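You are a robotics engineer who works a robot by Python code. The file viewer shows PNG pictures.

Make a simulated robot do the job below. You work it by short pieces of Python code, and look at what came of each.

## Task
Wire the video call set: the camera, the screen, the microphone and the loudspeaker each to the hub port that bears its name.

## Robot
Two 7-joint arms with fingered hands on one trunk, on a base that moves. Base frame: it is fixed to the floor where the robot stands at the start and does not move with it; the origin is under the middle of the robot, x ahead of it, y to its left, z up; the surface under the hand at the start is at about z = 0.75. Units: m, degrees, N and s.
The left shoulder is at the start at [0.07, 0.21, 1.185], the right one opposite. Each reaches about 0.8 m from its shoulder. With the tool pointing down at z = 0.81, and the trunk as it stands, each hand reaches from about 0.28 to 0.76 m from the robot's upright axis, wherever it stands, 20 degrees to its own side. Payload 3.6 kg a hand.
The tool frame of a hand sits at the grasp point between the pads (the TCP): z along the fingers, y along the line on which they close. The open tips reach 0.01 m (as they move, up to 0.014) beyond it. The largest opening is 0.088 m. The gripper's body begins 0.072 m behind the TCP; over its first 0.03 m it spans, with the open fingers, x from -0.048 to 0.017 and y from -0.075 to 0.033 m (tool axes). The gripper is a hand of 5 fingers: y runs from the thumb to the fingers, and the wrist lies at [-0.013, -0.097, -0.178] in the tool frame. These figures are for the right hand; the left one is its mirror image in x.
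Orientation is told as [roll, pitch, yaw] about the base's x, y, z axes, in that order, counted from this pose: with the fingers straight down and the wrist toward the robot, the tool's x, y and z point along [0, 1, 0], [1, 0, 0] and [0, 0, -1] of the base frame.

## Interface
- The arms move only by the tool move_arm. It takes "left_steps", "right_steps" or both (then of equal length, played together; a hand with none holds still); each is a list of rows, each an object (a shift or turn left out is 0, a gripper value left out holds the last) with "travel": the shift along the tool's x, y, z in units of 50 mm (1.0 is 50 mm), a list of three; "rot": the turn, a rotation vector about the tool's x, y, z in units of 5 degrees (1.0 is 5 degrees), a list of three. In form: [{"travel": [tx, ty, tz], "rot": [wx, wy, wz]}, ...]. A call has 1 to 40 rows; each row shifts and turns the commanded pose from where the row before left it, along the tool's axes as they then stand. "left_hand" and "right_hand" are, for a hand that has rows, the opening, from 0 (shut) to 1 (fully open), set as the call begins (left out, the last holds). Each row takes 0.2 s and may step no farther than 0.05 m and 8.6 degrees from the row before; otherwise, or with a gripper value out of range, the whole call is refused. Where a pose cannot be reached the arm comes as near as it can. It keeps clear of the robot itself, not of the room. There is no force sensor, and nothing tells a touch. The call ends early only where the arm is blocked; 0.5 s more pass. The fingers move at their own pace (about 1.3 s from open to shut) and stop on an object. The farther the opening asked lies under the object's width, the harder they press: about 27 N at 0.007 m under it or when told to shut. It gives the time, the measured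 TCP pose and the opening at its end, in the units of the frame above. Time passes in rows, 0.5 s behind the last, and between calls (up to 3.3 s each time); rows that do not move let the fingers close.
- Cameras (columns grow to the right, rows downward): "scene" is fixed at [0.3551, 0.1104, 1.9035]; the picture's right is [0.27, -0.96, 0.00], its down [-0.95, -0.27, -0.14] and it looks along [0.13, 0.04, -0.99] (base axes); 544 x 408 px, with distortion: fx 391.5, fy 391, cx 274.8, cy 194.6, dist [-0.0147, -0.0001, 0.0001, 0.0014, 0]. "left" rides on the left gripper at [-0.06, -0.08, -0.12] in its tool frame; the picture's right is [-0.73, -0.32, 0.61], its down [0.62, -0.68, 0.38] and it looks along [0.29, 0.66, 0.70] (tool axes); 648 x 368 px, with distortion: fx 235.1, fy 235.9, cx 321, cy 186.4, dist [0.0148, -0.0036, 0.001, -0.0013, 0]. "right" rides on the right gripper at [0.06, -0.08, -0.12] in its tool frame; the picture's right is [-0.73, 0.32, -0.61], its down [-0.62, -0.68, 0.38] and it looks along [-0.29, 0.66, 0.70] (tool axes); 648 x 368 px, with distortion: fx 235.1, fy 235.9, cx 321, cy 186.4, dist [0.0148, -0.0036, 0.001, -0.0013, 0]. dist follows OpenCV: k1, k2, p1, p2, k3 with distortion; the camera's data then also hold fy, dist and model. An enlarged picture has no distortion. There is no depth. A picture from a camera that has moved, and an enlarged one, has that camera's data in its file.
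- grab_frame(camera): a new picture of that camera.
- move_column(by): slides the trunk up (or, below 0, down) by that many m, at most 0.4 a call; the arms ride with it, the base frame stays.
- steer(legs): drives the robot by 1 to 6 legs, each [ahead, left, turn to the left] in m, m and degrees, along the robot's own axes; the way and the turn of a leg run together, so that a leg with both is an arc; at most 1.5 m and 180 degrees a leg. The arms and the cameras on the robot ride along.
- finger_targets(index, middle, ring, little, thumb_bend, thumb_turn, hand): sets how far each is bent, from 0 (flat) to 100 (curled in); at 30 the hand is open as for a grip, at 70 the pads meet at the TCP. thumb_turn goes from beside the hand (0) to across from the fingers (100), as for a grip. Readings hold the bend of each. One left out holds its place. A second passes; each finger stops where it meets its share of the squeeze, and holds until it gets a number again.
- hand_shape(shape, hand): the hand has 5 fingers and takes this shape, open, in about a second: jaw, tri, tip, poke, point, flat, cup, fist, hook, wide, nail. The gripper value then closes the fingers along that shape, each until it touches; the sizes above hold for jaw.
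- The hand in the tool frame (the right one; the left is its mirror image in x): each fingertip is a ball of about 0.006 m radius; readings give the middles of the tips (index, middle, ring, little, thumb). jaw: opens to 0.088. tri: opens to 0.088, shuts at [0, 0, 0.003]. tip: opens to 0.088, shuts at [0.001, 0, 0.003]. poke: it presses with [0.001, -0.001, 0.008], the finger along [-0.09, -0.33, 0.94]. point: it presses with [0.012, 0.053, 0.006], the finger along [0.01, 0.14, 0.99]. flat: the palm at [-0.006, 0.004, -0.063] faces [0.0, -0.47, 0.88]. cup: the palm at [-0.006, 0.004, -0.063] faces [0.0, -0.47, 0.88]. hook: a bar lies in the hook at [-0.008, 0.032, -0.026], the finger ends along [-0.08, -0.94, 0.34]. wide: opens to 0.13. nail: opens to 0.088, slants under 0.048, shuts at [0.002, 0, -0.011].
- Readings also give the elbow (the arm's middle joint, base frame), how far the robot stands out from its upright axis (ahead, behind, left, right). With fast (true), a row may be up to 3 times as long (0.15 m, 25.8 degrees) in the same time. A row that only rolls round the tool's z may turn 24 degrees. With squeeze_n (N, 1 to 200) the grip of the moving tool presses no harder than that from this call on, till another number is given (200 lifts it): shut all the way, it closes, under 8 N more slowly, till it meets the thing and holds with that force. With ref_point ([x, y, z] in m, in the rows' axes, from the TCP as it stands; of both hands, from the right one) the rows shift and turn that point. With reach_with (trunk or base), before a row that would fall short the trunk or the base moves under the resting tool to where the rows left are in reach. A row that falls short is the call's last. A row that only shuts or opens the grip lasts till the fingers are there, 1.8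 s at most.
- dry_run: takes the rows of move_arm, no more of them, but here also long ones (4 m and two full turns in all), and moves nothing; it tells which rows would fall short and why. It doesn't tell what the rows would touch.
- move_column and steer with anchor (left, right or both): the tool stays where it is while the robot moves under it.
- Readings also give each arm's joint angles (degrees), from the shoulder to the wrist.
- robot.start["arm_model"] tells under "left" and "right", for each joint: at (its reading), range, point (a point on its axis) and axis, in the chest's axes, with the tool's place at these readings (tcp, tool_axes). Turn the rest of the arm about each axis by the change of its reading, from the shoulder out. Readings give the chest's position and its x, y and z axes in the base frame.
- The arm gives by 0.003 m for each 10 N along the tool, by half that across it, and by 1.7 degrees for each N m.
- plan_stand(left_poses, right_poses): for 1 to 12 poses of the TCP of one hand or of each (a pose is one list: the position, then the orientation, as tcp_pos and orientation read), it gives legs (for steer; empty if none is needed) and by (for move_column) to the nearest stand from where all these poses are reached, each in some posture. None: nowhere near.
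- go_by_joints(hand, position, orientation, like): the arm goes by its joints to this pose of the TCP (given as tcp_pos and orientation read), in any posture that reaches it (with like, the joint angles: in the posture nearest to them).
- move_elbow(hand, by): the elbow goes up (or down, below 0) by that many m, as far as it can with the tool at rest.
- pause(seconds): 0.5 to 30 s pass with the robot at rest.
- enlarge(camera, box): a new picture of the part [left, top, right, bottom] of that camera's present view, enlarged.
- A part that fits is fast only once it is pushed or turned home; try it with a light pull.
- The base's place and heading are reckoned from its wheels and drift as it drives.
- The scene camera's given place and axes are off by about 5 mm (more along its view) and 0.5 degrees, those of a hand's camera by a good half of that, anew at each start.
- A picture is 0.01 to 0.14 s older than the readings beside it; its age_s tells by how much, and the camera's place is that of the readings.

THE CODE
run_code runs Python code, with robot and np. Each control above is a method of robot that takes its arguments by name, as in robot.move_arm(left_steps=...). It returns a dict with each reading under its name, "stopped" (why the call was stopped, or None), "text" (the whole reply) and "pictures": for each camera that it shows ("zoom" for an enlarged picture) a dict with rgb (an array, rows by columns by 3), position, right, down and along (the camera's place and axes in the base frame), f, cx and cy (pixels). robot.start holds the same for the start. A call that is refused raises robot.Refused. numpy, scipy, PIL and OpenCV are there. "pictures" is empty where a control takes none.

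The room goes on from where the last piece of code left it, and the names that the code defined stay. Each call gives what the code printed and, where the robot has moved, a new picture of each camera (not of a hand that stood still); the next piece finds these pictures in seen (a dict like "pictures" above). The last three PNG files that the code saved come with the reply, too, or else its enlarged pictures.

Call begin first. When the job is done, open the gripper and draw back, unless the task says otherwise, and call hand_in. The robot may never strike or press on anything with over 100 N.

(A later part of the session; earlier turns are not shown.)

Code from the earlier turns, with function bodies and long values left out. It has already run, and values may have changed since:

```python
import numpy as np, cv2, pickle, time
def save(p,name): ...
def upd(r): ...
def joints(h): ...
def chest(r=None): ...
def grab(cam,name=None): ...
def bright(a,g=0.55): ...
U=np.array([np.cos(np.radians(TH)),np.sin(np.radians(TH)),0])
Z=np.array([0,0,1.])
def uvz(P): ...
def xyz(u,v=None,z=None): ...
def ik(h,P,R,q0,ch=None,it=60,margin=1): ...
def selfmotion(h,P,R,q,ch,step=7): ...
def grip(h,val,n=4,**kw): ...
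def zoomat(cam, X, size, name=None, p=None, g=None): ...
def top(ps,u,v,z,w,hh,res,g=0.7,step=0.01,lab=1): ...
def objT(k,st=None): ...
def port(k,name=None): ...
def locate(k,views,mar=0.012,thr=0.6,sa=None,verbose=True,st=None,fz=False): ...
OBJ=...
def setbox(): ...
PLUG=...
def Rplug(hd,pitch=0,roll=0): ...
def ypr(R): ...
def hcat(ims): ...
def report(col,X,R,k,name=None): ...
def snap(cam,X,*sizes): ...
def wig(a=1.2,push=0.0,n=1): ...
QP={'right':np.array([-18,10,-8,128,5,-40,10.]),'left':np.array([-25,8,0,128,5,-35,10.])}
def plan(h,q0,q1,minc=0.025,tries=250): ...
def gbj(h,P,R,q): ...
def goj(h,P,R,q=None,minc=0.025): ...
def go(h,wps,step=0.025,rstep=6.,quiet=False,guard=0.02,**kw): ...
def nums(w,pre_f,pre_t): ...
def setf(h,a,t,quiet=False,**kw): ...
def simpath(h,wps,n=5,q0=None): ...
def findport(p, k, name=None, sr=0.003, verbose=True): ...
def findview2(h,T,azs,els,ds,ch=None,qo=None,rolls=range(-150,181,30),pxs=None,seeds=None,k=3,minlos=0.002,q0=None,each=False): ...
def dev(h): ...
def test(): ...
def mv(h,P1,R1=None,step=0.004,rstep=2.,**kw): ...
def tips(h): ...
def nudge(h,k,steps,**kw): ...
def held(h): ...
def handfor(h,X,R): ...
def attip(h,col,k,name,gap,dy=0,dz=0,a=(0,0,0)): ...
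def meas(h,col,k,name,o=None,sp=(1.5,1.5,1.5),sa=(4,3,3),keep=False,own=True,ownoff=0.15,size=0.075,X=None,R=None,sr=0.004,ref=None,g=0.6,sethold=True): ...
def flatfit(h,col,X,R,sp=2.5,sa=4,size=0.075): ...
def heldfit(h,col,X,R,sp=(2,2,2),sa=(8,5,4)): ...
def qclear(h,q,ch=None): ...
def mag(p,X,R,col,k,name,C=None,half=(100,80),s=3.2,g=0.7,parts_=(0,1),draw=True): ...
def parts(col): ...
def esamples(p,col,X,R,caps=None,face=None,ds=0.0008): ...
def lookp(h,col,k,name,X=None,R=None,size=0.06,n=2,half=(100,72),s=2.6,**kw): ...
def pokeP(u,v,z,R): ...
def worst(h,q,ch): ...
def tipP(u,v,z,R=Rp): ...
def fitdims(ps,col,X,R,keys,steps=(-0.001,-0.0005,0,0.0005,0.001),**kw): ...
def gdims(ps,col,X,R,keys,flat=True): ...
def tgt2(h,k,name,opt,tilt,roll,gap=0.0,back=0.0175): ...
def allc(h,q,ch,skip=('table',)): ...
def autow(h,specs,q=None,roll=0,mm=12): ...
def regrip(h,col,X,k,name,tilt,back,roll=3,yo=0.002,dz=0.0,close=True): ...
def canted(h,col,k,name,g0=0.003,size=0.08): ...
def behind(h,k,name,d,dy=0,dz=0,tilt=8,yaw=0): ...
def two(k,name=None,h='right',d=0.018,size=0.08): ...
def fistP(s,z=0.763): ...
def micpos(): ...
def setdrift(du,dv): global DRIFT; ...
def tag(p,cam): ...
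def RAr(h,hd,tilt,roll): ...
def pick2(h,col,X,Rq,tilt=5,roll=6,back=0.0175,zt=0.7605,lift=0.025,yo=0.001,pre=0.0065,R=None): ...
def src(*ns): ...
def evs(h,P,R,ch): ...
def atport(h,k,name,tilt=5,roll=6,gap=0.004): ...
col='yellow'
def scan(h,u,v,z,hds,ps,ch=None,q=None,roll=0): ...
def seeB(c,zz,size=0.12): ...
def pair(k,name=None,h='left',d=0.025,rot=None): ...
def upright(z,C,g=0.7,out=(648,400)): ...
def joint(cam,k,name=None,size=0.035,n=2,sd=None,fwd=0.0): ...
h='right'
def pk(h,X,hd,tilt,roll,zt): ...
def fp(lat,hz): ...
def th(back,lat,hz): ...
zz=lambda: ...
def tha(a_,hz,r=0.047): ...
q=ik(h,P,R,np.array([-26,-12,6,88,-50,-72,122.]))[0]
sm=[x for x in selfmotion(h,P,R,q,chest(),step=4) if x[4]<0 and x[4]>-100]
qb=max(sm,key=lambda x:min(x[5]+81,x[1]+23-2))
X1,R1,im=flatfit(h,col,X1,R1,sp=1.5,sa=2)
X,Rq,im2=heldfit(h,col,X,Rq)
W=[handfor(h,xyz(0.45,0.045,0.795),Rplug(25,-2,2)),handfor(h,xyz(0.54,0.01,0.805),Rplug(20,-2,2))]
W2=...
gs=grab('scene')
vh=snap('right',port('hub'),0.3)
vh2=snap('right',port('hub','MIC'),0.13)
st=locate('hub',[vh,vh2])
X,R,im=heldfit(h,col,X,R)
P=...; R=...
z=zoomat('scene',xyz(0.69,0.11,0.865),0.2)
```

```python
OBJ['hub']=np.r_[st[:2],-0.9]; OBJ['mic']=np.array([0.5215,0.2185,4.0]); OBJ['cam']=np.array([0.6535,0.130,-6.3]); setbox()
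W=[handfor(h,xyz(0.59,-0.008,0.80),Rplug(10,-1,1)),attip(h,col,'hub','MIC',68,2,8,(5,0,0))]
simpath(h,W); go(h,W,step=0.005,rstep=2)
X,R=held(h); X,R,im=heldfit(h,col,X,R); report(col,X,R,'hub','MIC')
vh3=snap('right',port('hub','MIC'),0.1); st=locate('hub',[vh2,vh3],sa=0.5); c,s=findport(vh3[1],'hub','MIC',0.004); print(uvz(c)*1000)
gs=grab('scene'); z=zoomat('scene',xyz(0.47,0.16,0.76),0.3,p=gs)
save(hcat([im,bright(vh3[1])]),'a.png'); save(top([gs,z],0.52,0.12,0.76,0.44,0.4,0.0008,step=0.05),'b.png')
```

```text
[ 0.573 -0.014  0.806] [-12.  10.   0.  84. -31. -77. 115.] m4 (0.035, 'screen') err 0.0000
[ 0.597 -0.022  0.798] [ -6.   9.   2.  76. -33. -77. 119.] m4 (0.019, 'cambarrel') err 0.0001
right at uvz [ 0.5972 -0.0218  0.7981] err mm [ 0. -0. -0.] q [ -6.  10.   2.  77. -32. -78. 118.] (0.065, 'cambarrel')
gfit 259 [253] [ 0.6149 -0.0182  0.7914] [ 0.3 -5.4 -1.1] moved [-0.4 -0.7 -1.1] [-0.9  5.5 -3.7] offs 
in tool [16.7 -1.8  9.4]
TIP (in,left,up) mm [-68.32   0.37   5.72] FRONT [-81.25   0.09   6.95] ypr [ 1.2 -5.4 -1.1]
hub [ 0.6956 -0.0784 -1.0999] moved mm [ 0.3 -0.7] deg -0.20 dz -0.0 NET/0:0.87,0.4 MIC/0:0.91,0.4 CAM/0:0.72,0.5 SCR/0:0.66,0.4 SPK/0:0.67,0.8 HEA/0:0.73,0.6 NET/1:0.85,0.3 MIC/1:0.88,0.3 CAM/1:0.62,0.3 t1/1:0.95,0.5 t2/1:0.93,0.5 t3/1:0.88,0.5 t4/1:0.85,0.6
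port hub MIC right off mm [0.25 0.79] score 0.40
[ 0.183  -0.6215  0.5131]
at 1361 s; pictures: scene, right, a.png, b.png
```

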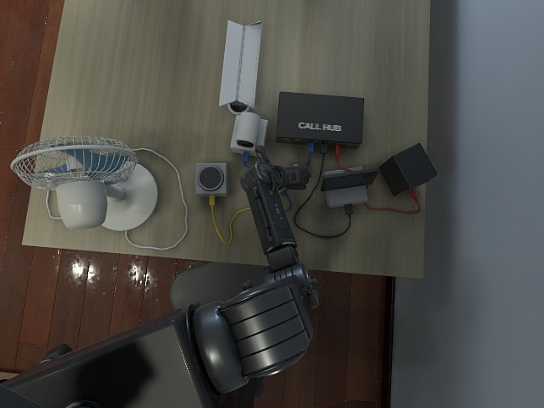

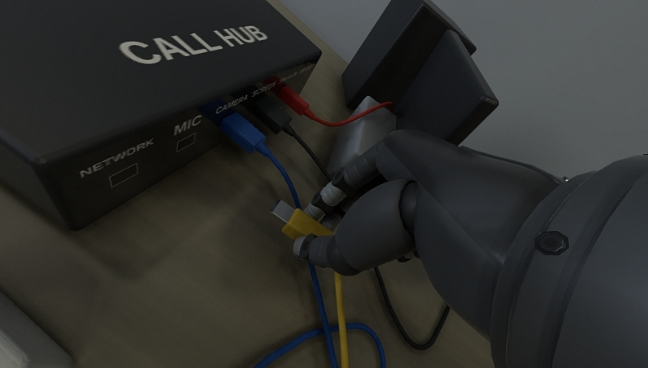

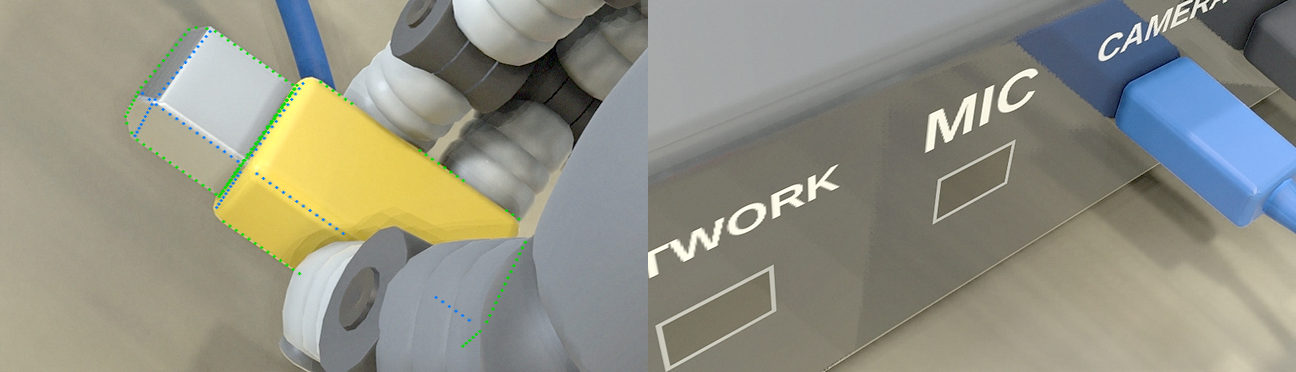

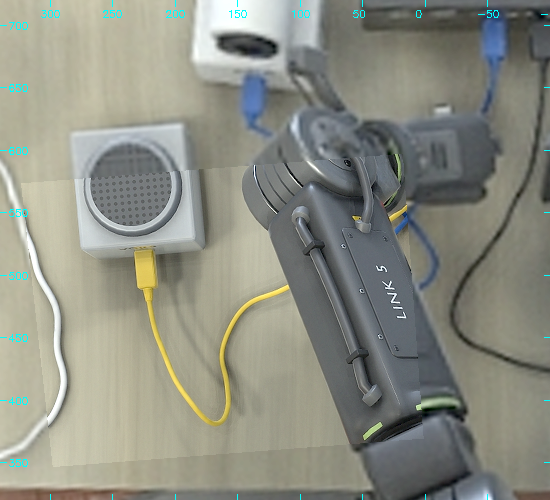

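```python
OBJ['hub']=np.array([0.6954,-0.0783,-1.0]); setbox()
W=[attip(h,col,'hub','MIC',20,0,1,(0,-2,0))]; simpath(h,W); go(h,W,step=0.004,rstep=1.5)
X,R=held(h); X,R,im=heldfit(h,col,X,R); report(col,X,R,'hub','MIC'); print(tips(h))
T=port('hub','MIC')-U*0.005
vs=findview2('left',T,[125,130,135,140],[14,20,26],[0.34,0.4,0.46],q0=QP['left'],k=8,each=True,seeds=[np.array([-19,-9,-23,83,25,-45,59.]),np.array([-12,0,-39,90,2,-28,-4.])])
save(im,'a.png')
```

```text
[ 0.645 -0.023  0.791] [  3.  11.   2.  65. -33. -72. 122.] m9 (0.014, 'cambarrel') err 0.0002
right at uvz [ 0.6453 -0.0229  0.7914] err mm [0. 0. 0.] q [  2.  10.   2.  65. -33. -72. 122.] (0.029, 'cambarrel')
gfit 295 [222] [ 0.6636 -0.019   0.7868] [1.6 2.  1.4] moved [0.1 0.6 0.8] [ 1.4 -4.   2.7] offs 
in tool [17.1 -2.3  8.6]
TIP (in,left,up) mm [-19.84   1.16   2.71] FRONT [-32.82   0.56   2.26] ypr [2.6 2.  1.4]
[[5.1, 8.8, 4.9], [-8.2, 8.0, 2.7], [0.5, -13.4, 3.1]]
1.12 (140, 26, 0.46, -30, (532, 150)) tcp [0.461 0.253 0.857] [-21.  -9. -23.  87.  15. -22.  15.] (0.054, 'mic') gap 0.154
1.08 (135, 26, 0.46, -90, (532, 150)) tcp [0.407 0.199 0.849] [-21. -10. -23.  88.  20. -49.  62.] (0.062, 'fanmotor') gap 0.160
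1.08 (140, 20, 0.46, -30, (532, 150)) tcp [0.457 0.257 0.82 ] [-12.   1. -34.  74.  29.  -5.  19.] (0.045, 'mic') gap 0.180
1.05 (140, 14, 0.46, 60, (422, 80)) tcp [0.504 0.254 0.91 ] [-10.   4. -43.  83. -28.   8. -25.] (0.062, 'fanmotor') gap 0.118
1.05 (135, 20, 0.46, -120, (430, 150)) tcp [0.424 0.173 0.842] [-14. -10. -20.  66.  69. -39.  21.] (0.047, 'table') gap 0.144
1.04 (130, 20, 0.46, -120, (430, 150)) tcp [0.442 0.196 0.842] [ -8.  -9. -18.  62.  68. -46.  22.] (0.047, 'table') gap 0.149
1.03 (135, 14, 0.4, 60, (422, 80)) tcp [0.569 0.228 0.896] [  4.  -3. -47.  64. -25.  12. -23.] (0.044, 'fanmotor') gap 0.076
1.03 (130, 26, 0.46, -150, (422, 80)) tcp [0.42  0.149 0.939] [-14.  -5. -28.  83.  65. -59.  74.] (0.042, 'fanmotor') gap 0.076
at 1364 s; pictures: scene, right, a.png
```

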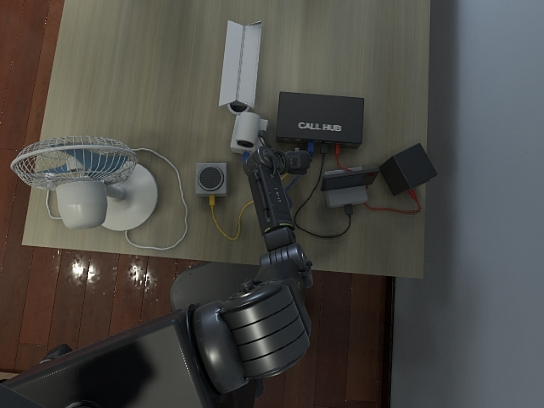

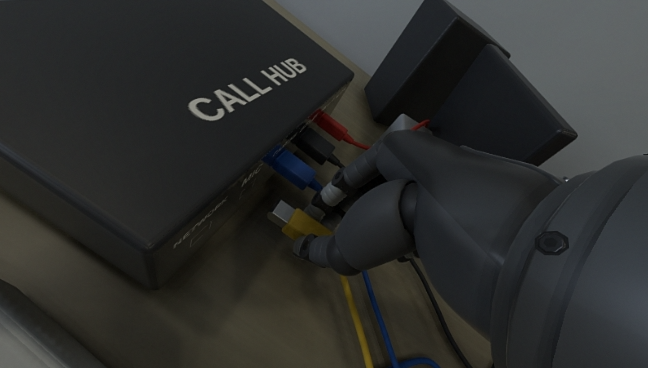

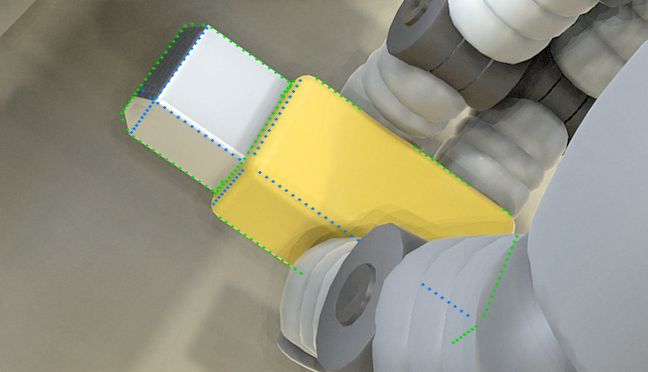

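```python
P,R,q=vs[6]; qs,c=plan('left',joints('left'),q,0.035); print(qs,c)
goj('left',P,R,q,minc=0.035)
X,R=meas(h,col,'hub','MIC',sa=(4,4,3),size=0.08)
```

```text
[array([-45.5319,  19.9123, -19.2505, 122.4109,   8.9399, -36.2122,  -0.855 ]), array([  4.2461,  -2.617 , -47.4992,  64.4576, -25.2204,  12.4605, -23.3846])] (0.037, 'mic')
left goj legs 2 (0.037, 'mic') uvz [0.5695 0.228  0.8959] q [  5.  -2. -50.  65. -18.  12. -30.] dq 8 (0.045, 'fanmotor')
port hub MIC left off mm [-0.94 -0.6 ] score 0.40
gfit 442 [131, 233] [ 0.664  -0.0189  0.7862] [ 2.9  4.1 -1.5] moved [ 0.3  0.  -0.5] [-2.8 -2.1  1.3] offs [ 0.   0.   0.4 -0.2]
TIP (in,left,up) mm [-19.53   1.52   2.67] FRONT [-32.46   0.64   1.74] ypr [ 3.9  4.1 -1.5]
in tool [17.3 -2.4  9.2]
at 1368 s; pictures: scene, left, a.png
```

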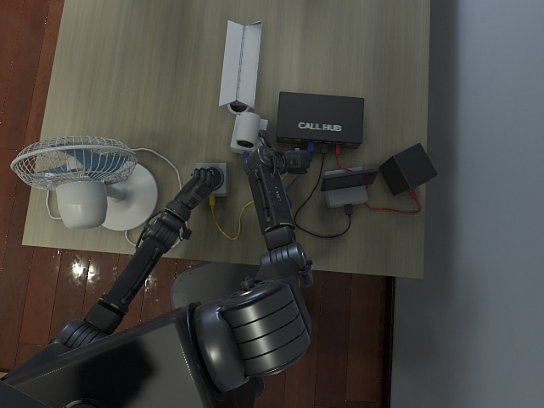

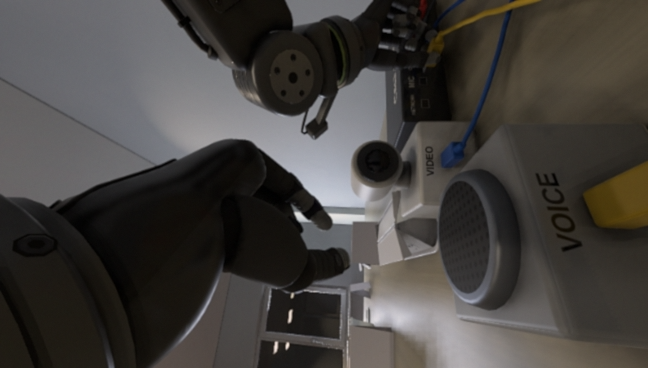

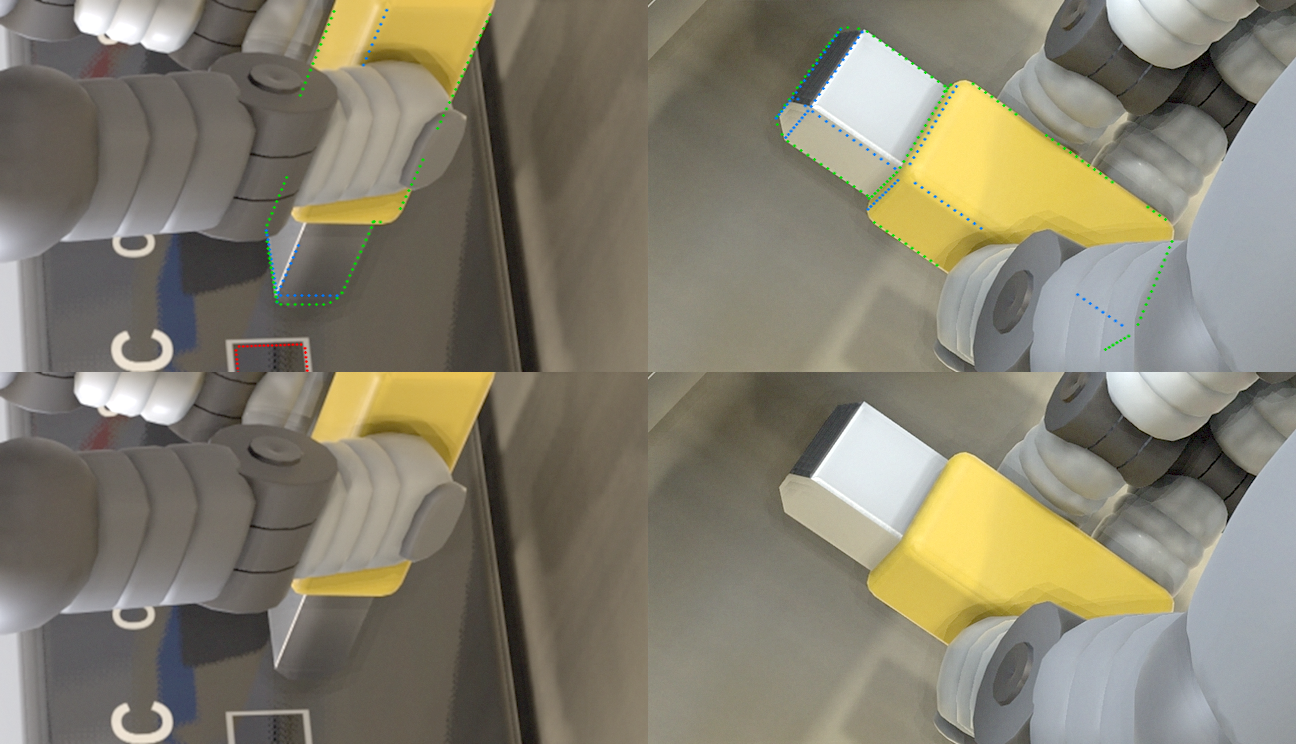

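```python
W=[attip(h,col,'hub','MIC',14),attip(h,col,'hub','MIC',5)]; simpath(h,W+[attip(h,col,'hub','MIC',-10)])
for w in W: mv(h,*w,0.003,1.0)
X,R=meas(h,col,'hub','MIC',sa=(3,2,2),size=0.08); print(dev(h),joints(h))
```

```text
[ 0.651 -0.022  0.791] [  7.  10.   4.  61. -30. -75. 120.] m6 (0.015, 'cambarrel') err 0.0001
[ 0.66  -0.023  0.791] [  9.  11.   4.  58. -30. -74. 120.] m7 (0.016, 'cambarrel') err 0.0000
[ 0.675 -0.023  0.791] [ 12.  11.   4.  54. -30. -73. 120.] m8 (0.002, 'hub') err 0.0001
port hub MIC left off mm [-0.92 -0.3 ] score 0.28
gfit 459 [136, 230] [ 0.6781 -0.0201  0.7844] [-1.2 -0.2  0.4] moved [-0.3 -0.3 -0.1] [ 0.4  0.2 -0.2] offs [ 0.  -0.   0.1 -0.1]
TIP (in,left,up) mm [-5.27 -0.37 -0.13] FRONT [-18.27  -0.33  -0.08] ypr [-0.2 -0.2  0.4]
in tool [17.  -2.   9.2]
(array([ 0.3,  0.3, -0.2]), array([-0.25,  0.14,  0.13])) [  8.1  10.5   4.5  58.8 -30.3 -74.3 119.5]
at 1371 s; pictures: scene, right, a.png
```

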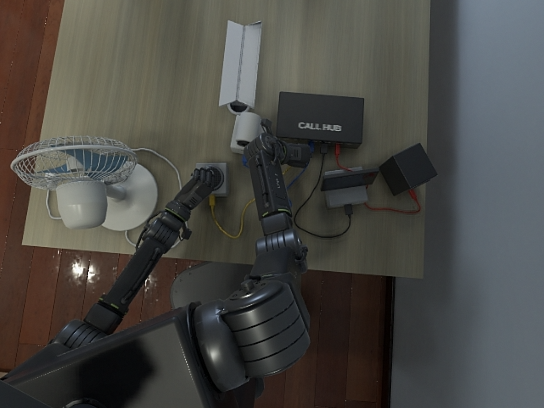

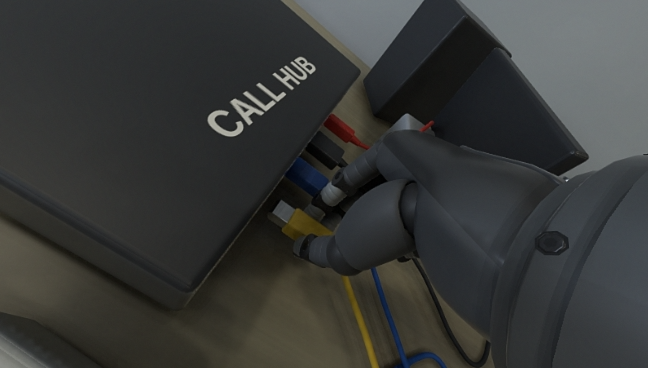

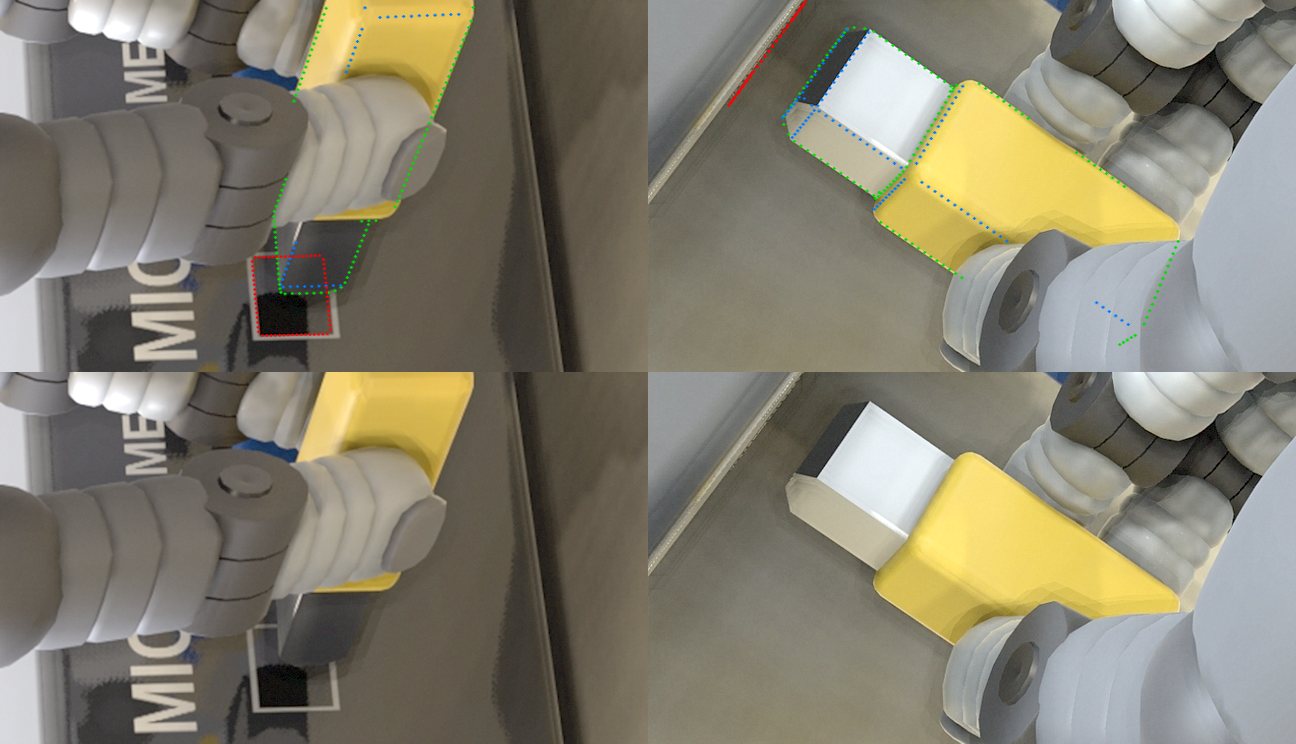

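```python
mv(h,*attip(h,col,'hub','MIC',0.8,0.0,-0.1),0.0015)
a=lookp(h,col,'hub','MIC'); print(dev(h))
nudge(h,'hub',[(1,0,0)]*4+wig(0.6,2.5,1))
b=lookp(h,col,'hub','MIC'); O,Ro=objT('hub'); zl=zoomat(h,port('hub','MIC')-Ro[:,0]*0.016,0.07)
save(hcat([a,b]),'a.png'); save(bright(zl),'b.png')
```

```text
(array([ 1.3, -0.4, -0.2]), array([0.15, 0.36, 0.07]))
nudge [6.5 0.  0. ] lag [-1.  -0.5 -1.3] [ 0.1  0.4 -0. ] [[5.1, 8.8, 4.9], [-8.8, 8.4, 3.0], [-0.7, -14.5, 2.8]]
at 1375 s; pictures: scene, right, a.png, b.png
```

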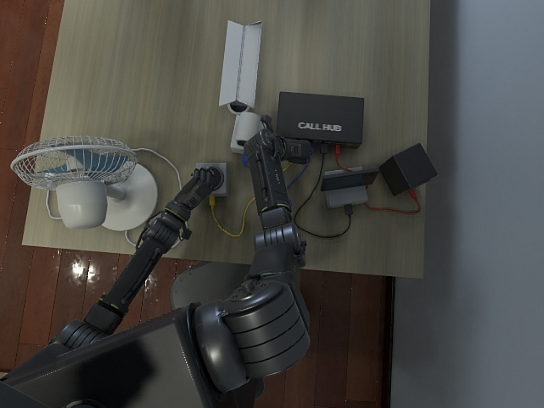

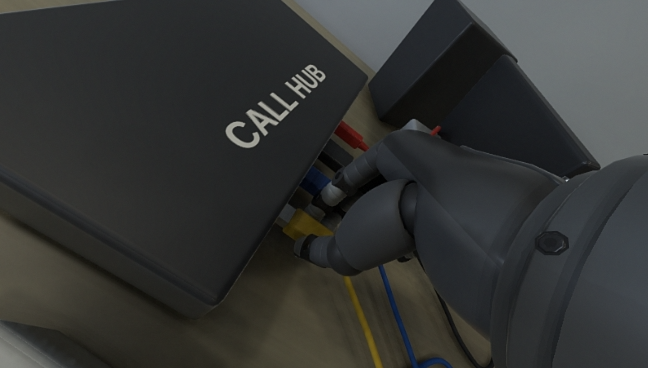

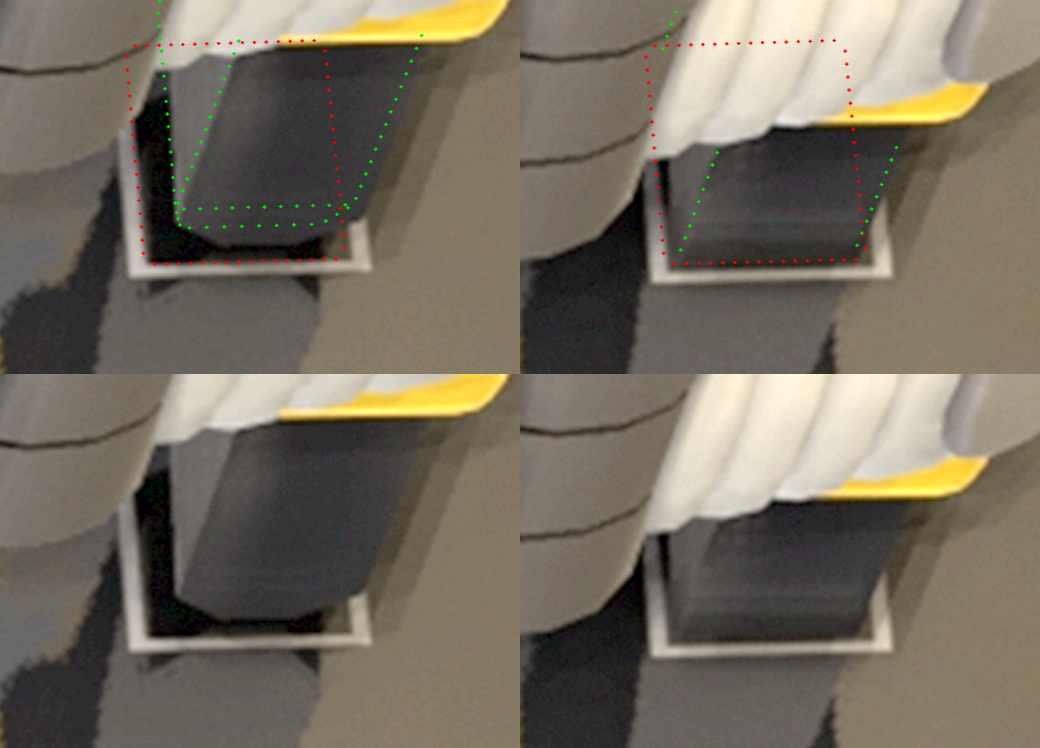

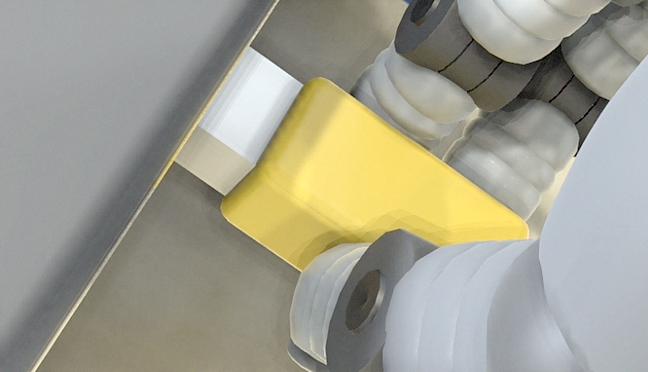

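```python
nudge(h,'hub',wig(0.7,5,2))
c=canted(h,col,'hub','MIC',0.005); zl=zoomat(h,port('hub','MIC')-Ro[:,0]*0.016,0.07); a=hcat([c,bright(zl)])
nudge(h,'hub',wig(0.7,2.5,1))
c=canted(h,col,'hub','MIC',0.004); zl=zoomat(h,port('hub','MIC')-Ro[:,0]*0.016,0.07); save(np.vstack([a,hcat([c,bright(zl)])]),'a.png')
```

```text
nudge [5. 0. 0.] lag [-1.9  0.2 -0.8] [ 0.1  0.6 -0.1] [[5.1, 8.8, 4.9], [-9.1, 8.9, 3.2], [-0.7, -14.5, 2.8]]
TIP (in,left,up) mm [ 7.65  0.24 -0.04] FRONT [-5.34  0.15 -0.27] ypr [ 0.4  1.  -2.8]
nudge [ 2.5  0.  -0. ] lag [-2.4  0.2 -0.5] [0.1 0.7 0.1] [[5.1, 8.8, 4.9], [-9.1, 8.9, 3.2], [-0.8, -13.4, 2.9]]
TIP (in,left,up) mm [ 8.67  0.36 -0.09] FRONT [-4.32  0.21 -0.43] ypr [ 0.7  1.5 -3.1]
at 1380 s; pictures: scene, right, a.png
```

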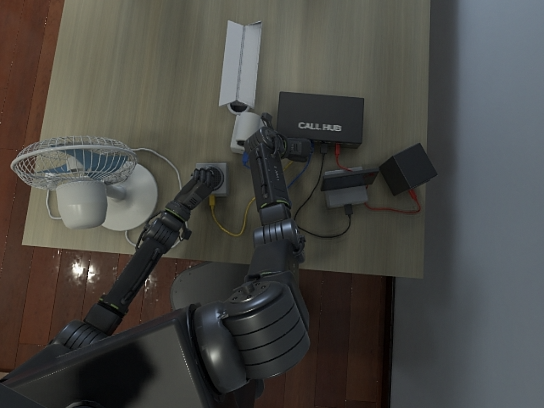

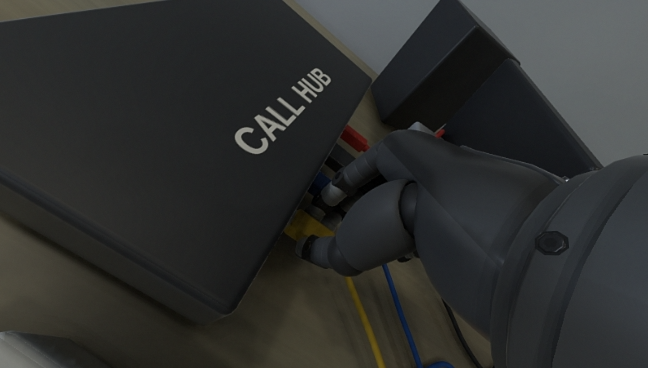

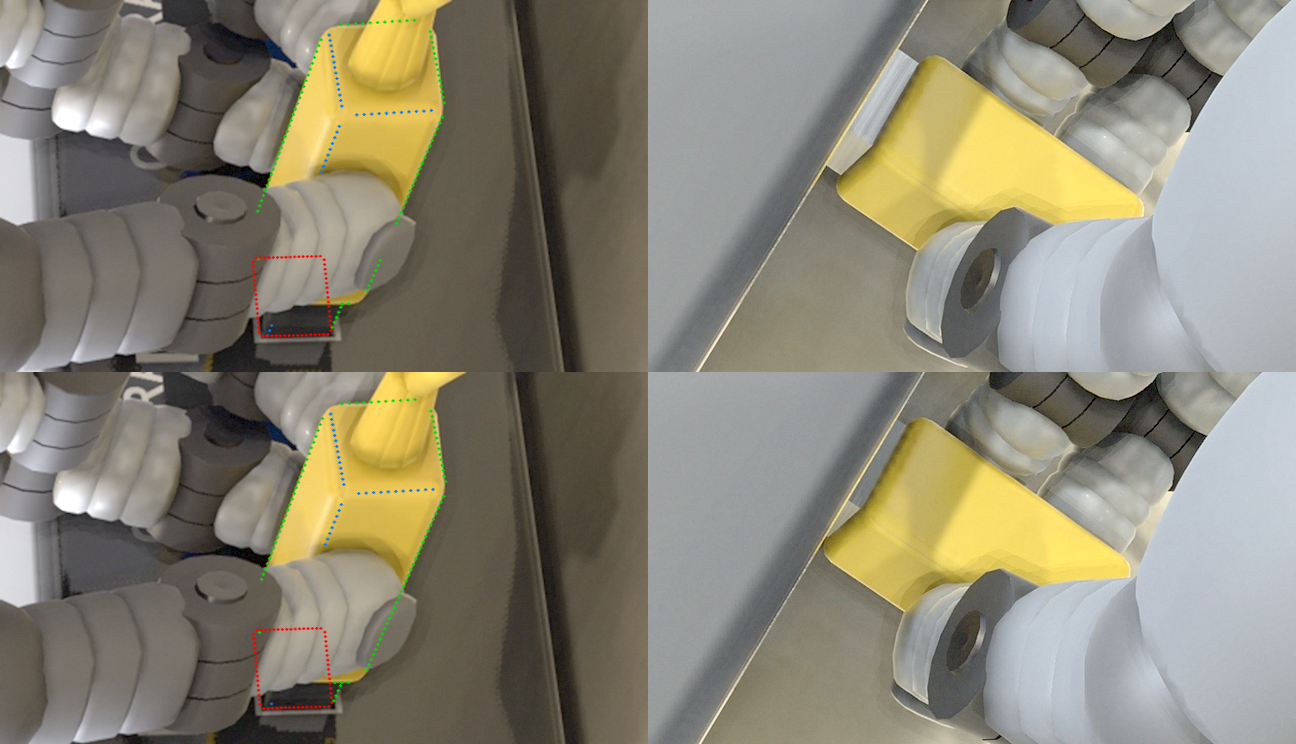

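```python
nudge(h,'hub',wig(0.7,2.5,2)); c=canted(h,col,'hub','MIC',0.003)
nudge(h,'hub',[(-1,0,0)]*2)
setf(h,*nums(PLUG[col]['w'],-0.001,-0.006)); print(tips(h))
a=pair('hub','MIC',h)
nudge(h,'hub',[(-1,0,2)]*8+[(-2,0,3)]*7)
save(np.vstack([a,pair('hub','MIC',h)]),'a.png')
```

```text
nudge [2.5 0.  0. ] lag [-0.5 -0.  -0.9] [ 0.   0.3 -0. ] [[5.1, 8.8, 4.9], [-9.0, 9.1, 4.5], [-0.8, -13.4, 2.9]]
TIP (in,left,up) mm [ 8.37 -0.17 -0.31] FRONT [-4.62  0.15 -0.42] ypr [-1.4  0.5 -2.1]
nudge [-2  0  0] lag [-1.   0.4  0.3] [ 0.1  0.2 -0. ] [[5.1, 8.8, 4.9], [-9.0, 9.1, 4.5], [0.1, -14.1, 2.6]]
fing 61.5 59.5 [62.0, 65.0, 99.0, 100.0, 58.0, 100.0] [[4.7, 13.1, 4.7], [-9.1, 10.8, 4.7], [0.0, -20.4, 2.0]]
[[4.7, 13.1, 4.7], [-9.1, 10.8, 4.7], [0.0, -20.4, 2.0]]
nudge [-22   0  37] lag [ 0.1  0.1 -0.9] [ 0.3  0.1 -0.1] [[5.1, 16.6, 3.3], [-9.0, 15.3, 3.3], [0.0, -20.4, 2.0]]
at 1388 s; pictures: scene, right, a.png
```

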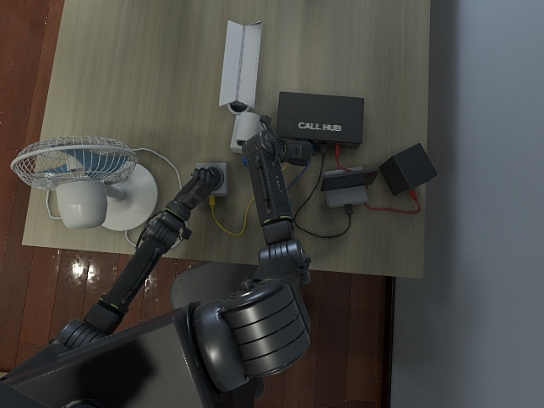

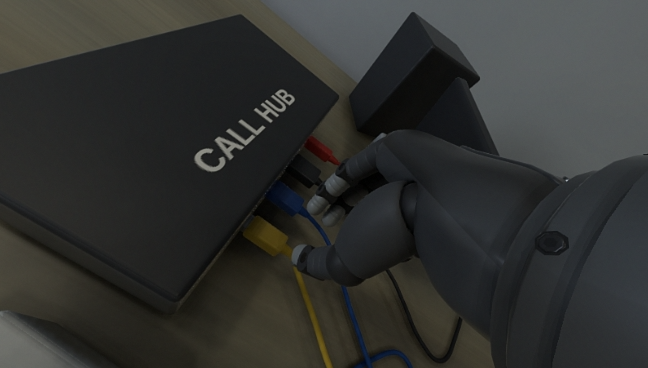

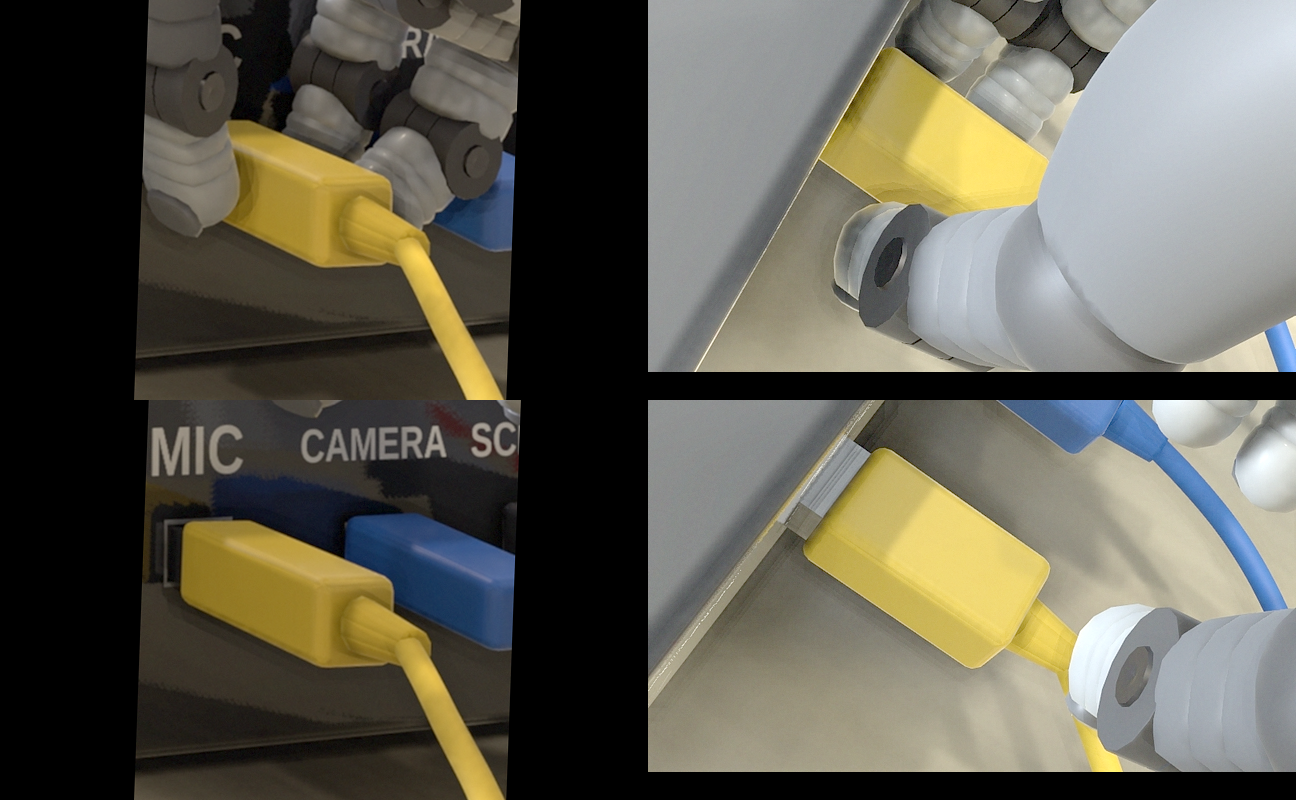

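```python
upd(robot.hand_shape(shape='tip',hand=h)); grip(h,0.17,1,squeeze_n=8); print(tips(h))
W=[behind(h,'hub','MIC',42,0,25)]; simpath(h,W+[behind(h,'hub','MIC',42,0,0),behind(h,'hub','MIC',28,0,0)]); go(h,W,step=0.006,rstep=2)
mv(h,*behind(h,'hub','MIC',41.5,0,0),0.003); a=pair('hub','MIC',h); print(dev(h))
grip(h,0.04,1); print(tips(h)); save(np.vstack([a,pair('hub','MIC',h)]),'a.png')
```

```text
[[0.7, 12.4, 3.2], [-6.9, -2.8, -40.0], [-0.7, -14.6, 2.6]]
[ 0.654 -0.019  0.812] [  7.   7.  10.  66. -32. -79. 115.] m2 (0.024, 'hub') err 0.0001
[ 0.654 -0.019  0.787] [  9.   8.   9.  57. -33. -74. 119.] m7 (0.013, 'cambarrel') err 0.0001
[ 0.668 -0.02   0.787] [ 13.   8.   9.  53. -33. -73. 119.] m8 (0.009, 'hub') err 0.0000
right at uvz [ 0.654  -0.0194  0.8125] err mm [-0.  0.  0.] q [  6.   9.   7.  66. -30. -80. 117.] (0.037, 'cambarrel')
(array([ 1.1, -0.2, -2.4]), array([-0.2,  0.2, -0.2]))
[[0.3, 8.0, 2.9], [-7.2, -3.3, -42.6], [0.1, -8.3, 1.6]]
at 1395 s; pictures: scene, right, a.png
```

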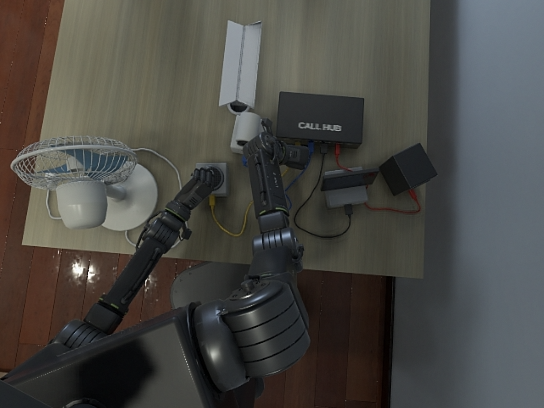

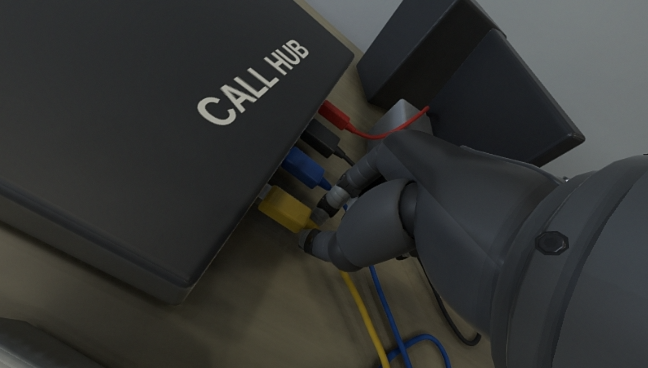

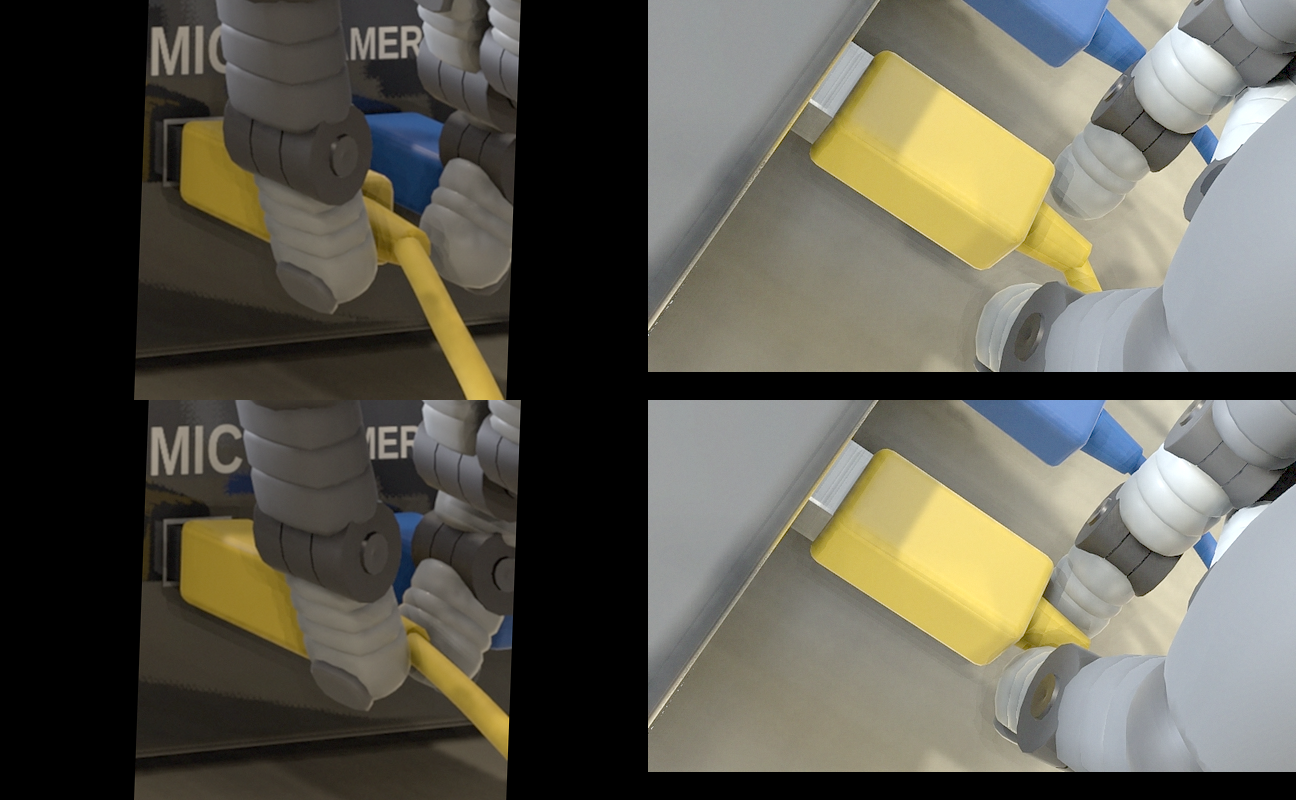

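```python
nudge(h,'hub',[(0.7,0,0.2)]*3+wig(0.9,5.5,2)); a=pair('hub','MIC',h,0.015)
nudge(h,'hub',wig(0.7,2.5,1)); b=pair('hub','MIC',h,0.015)
nudge(h,'hub',wig(0.7,2.0,1)); save(np.vstack([a,b,pair('hub','MIC',h,0.015)]),'a.png')
```

```text
nudge [7.6 0.  0.6] lag [-2.1  0.8 -1.5] [-0.2  0.3 -0.3] [[0.9, 7.3, 4.2], [-6.9, -2.8, -41.2], [-1.1, -8.3, 3.5]]
nudge [ 2.5  0.  -0. ] lag [-3.4 -0.5  0.3] [-0.2  0.4 -0.2] [[0.9, 7.3, 4.2], [-6.9, -2.8, -41.2], [-1.1, -8.3, 3.5]]
nudge [ 2.  0. -0.] lag [-5.  -0.5  0.8] [-0.2  0.4 -0.3] [[0.9, 7.3, 4.2], [-6.9, -2.8, -41.2], [-1.8, -7.7, 2.2]]
at 1403 s; pictures: scene, right, a.png
```

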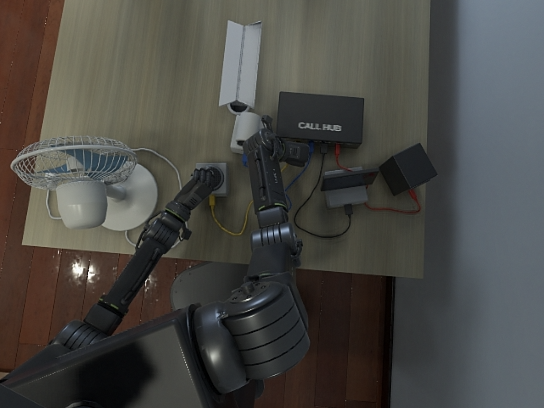

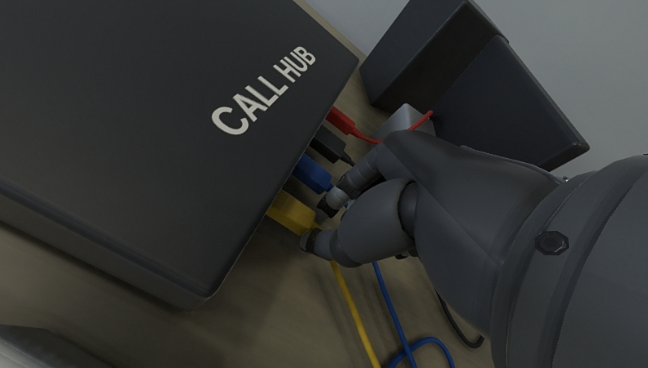

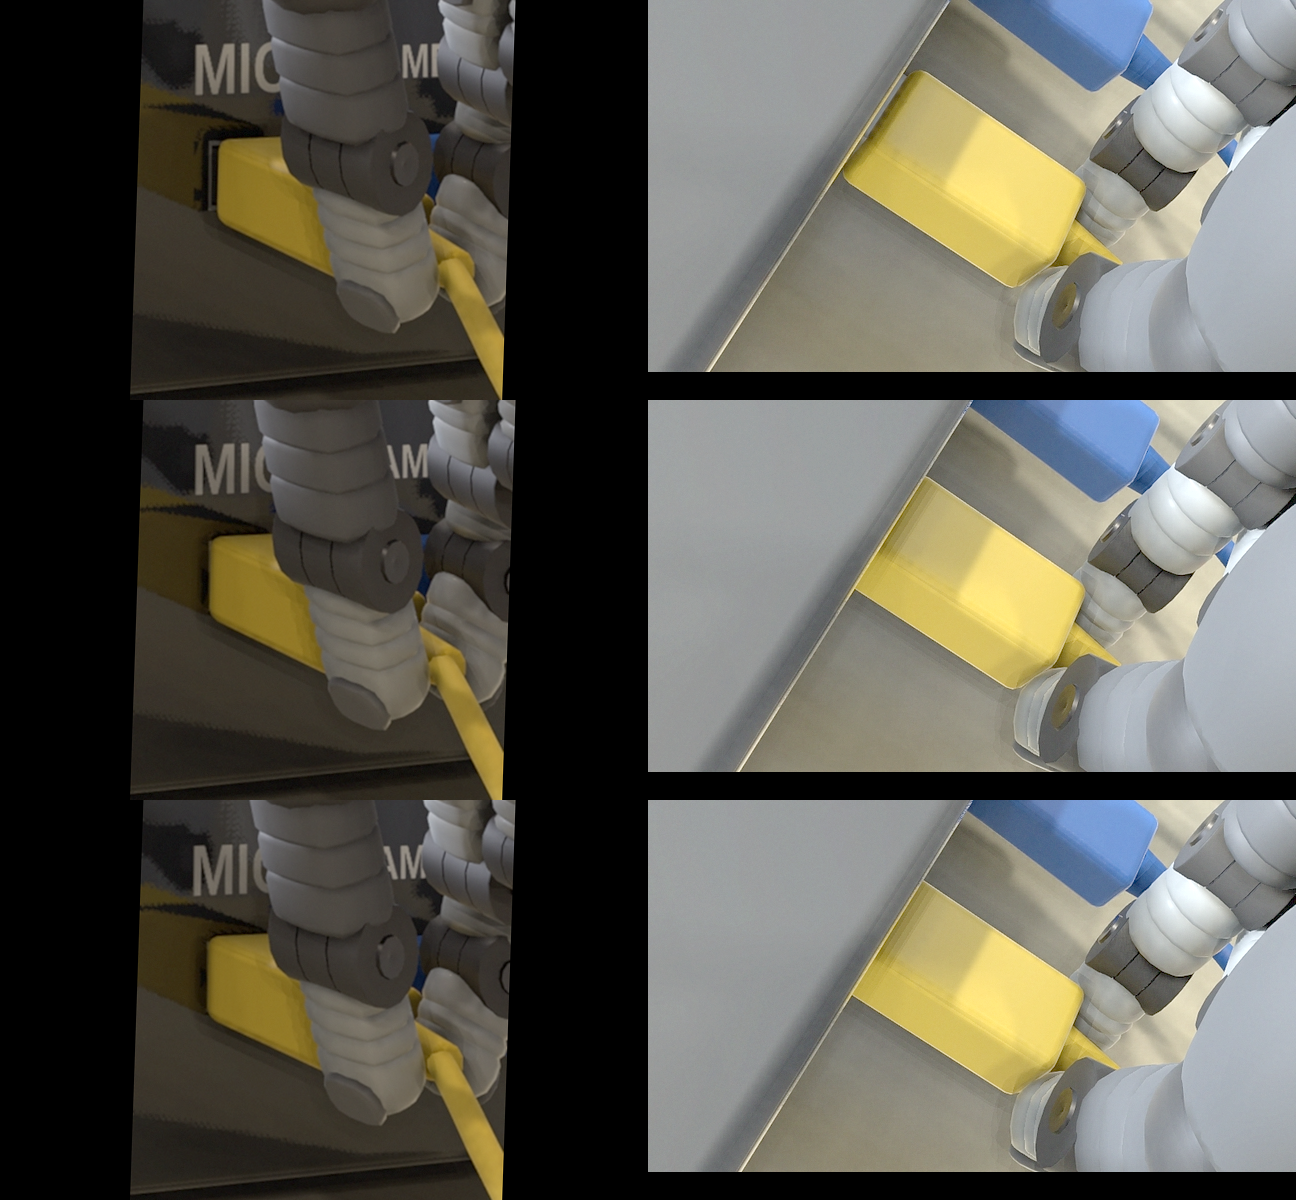

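```python
nudge(h,'hub',[(-1,0,0)]*7); grip(h,0.17,1); print(tips(h))
nudge(h,'hub',[(-0.3,0,3)]*4+[(-3,0,1.5)]*6)
O,Ro=objT('hub'); ims=[]
for nm in('MIC','CAM','SCR','SPK'):
    zl=zoomat(h,port('hub',nm),0.04); ims.append(bright(zl))
print(Ro.T@(zl['position']-port('hub','MIC'))*1000)
save(np.vstack([hcat(ims[:2]),hcat(ims[2:])]),'a.png')
save(hcat([joint('left','hub',nm) for nm in('MIC','CAM','SCR')]),'b.png')
```

```text
nudge [-7  0  0] lag [ 0.7 -0.  -1.2] [-0.2  0.2 -0.1] [[0.9, 7.3, 4.2], [-6.9, -2.8, -41.2], [0.5, -7.8, 2.9]]
[[0.4, 12.5, 3.5], [-7.4, -3.8, -40.9], [0.2, -13.7, 3.5]]
nudge [-19.2   0.   21. ] lag [ 0.2 -0.5 -1.7] [-0.2  0.1 -0.2] [[0.4, 12.5, 3.5], [-7.4, -3.8, -40.9], [0.2, -13.7, 3.5]]
[-14.3756  80.4027 148.6157]
at 1408 s; pictures: scene, right, a.png, b.png
```

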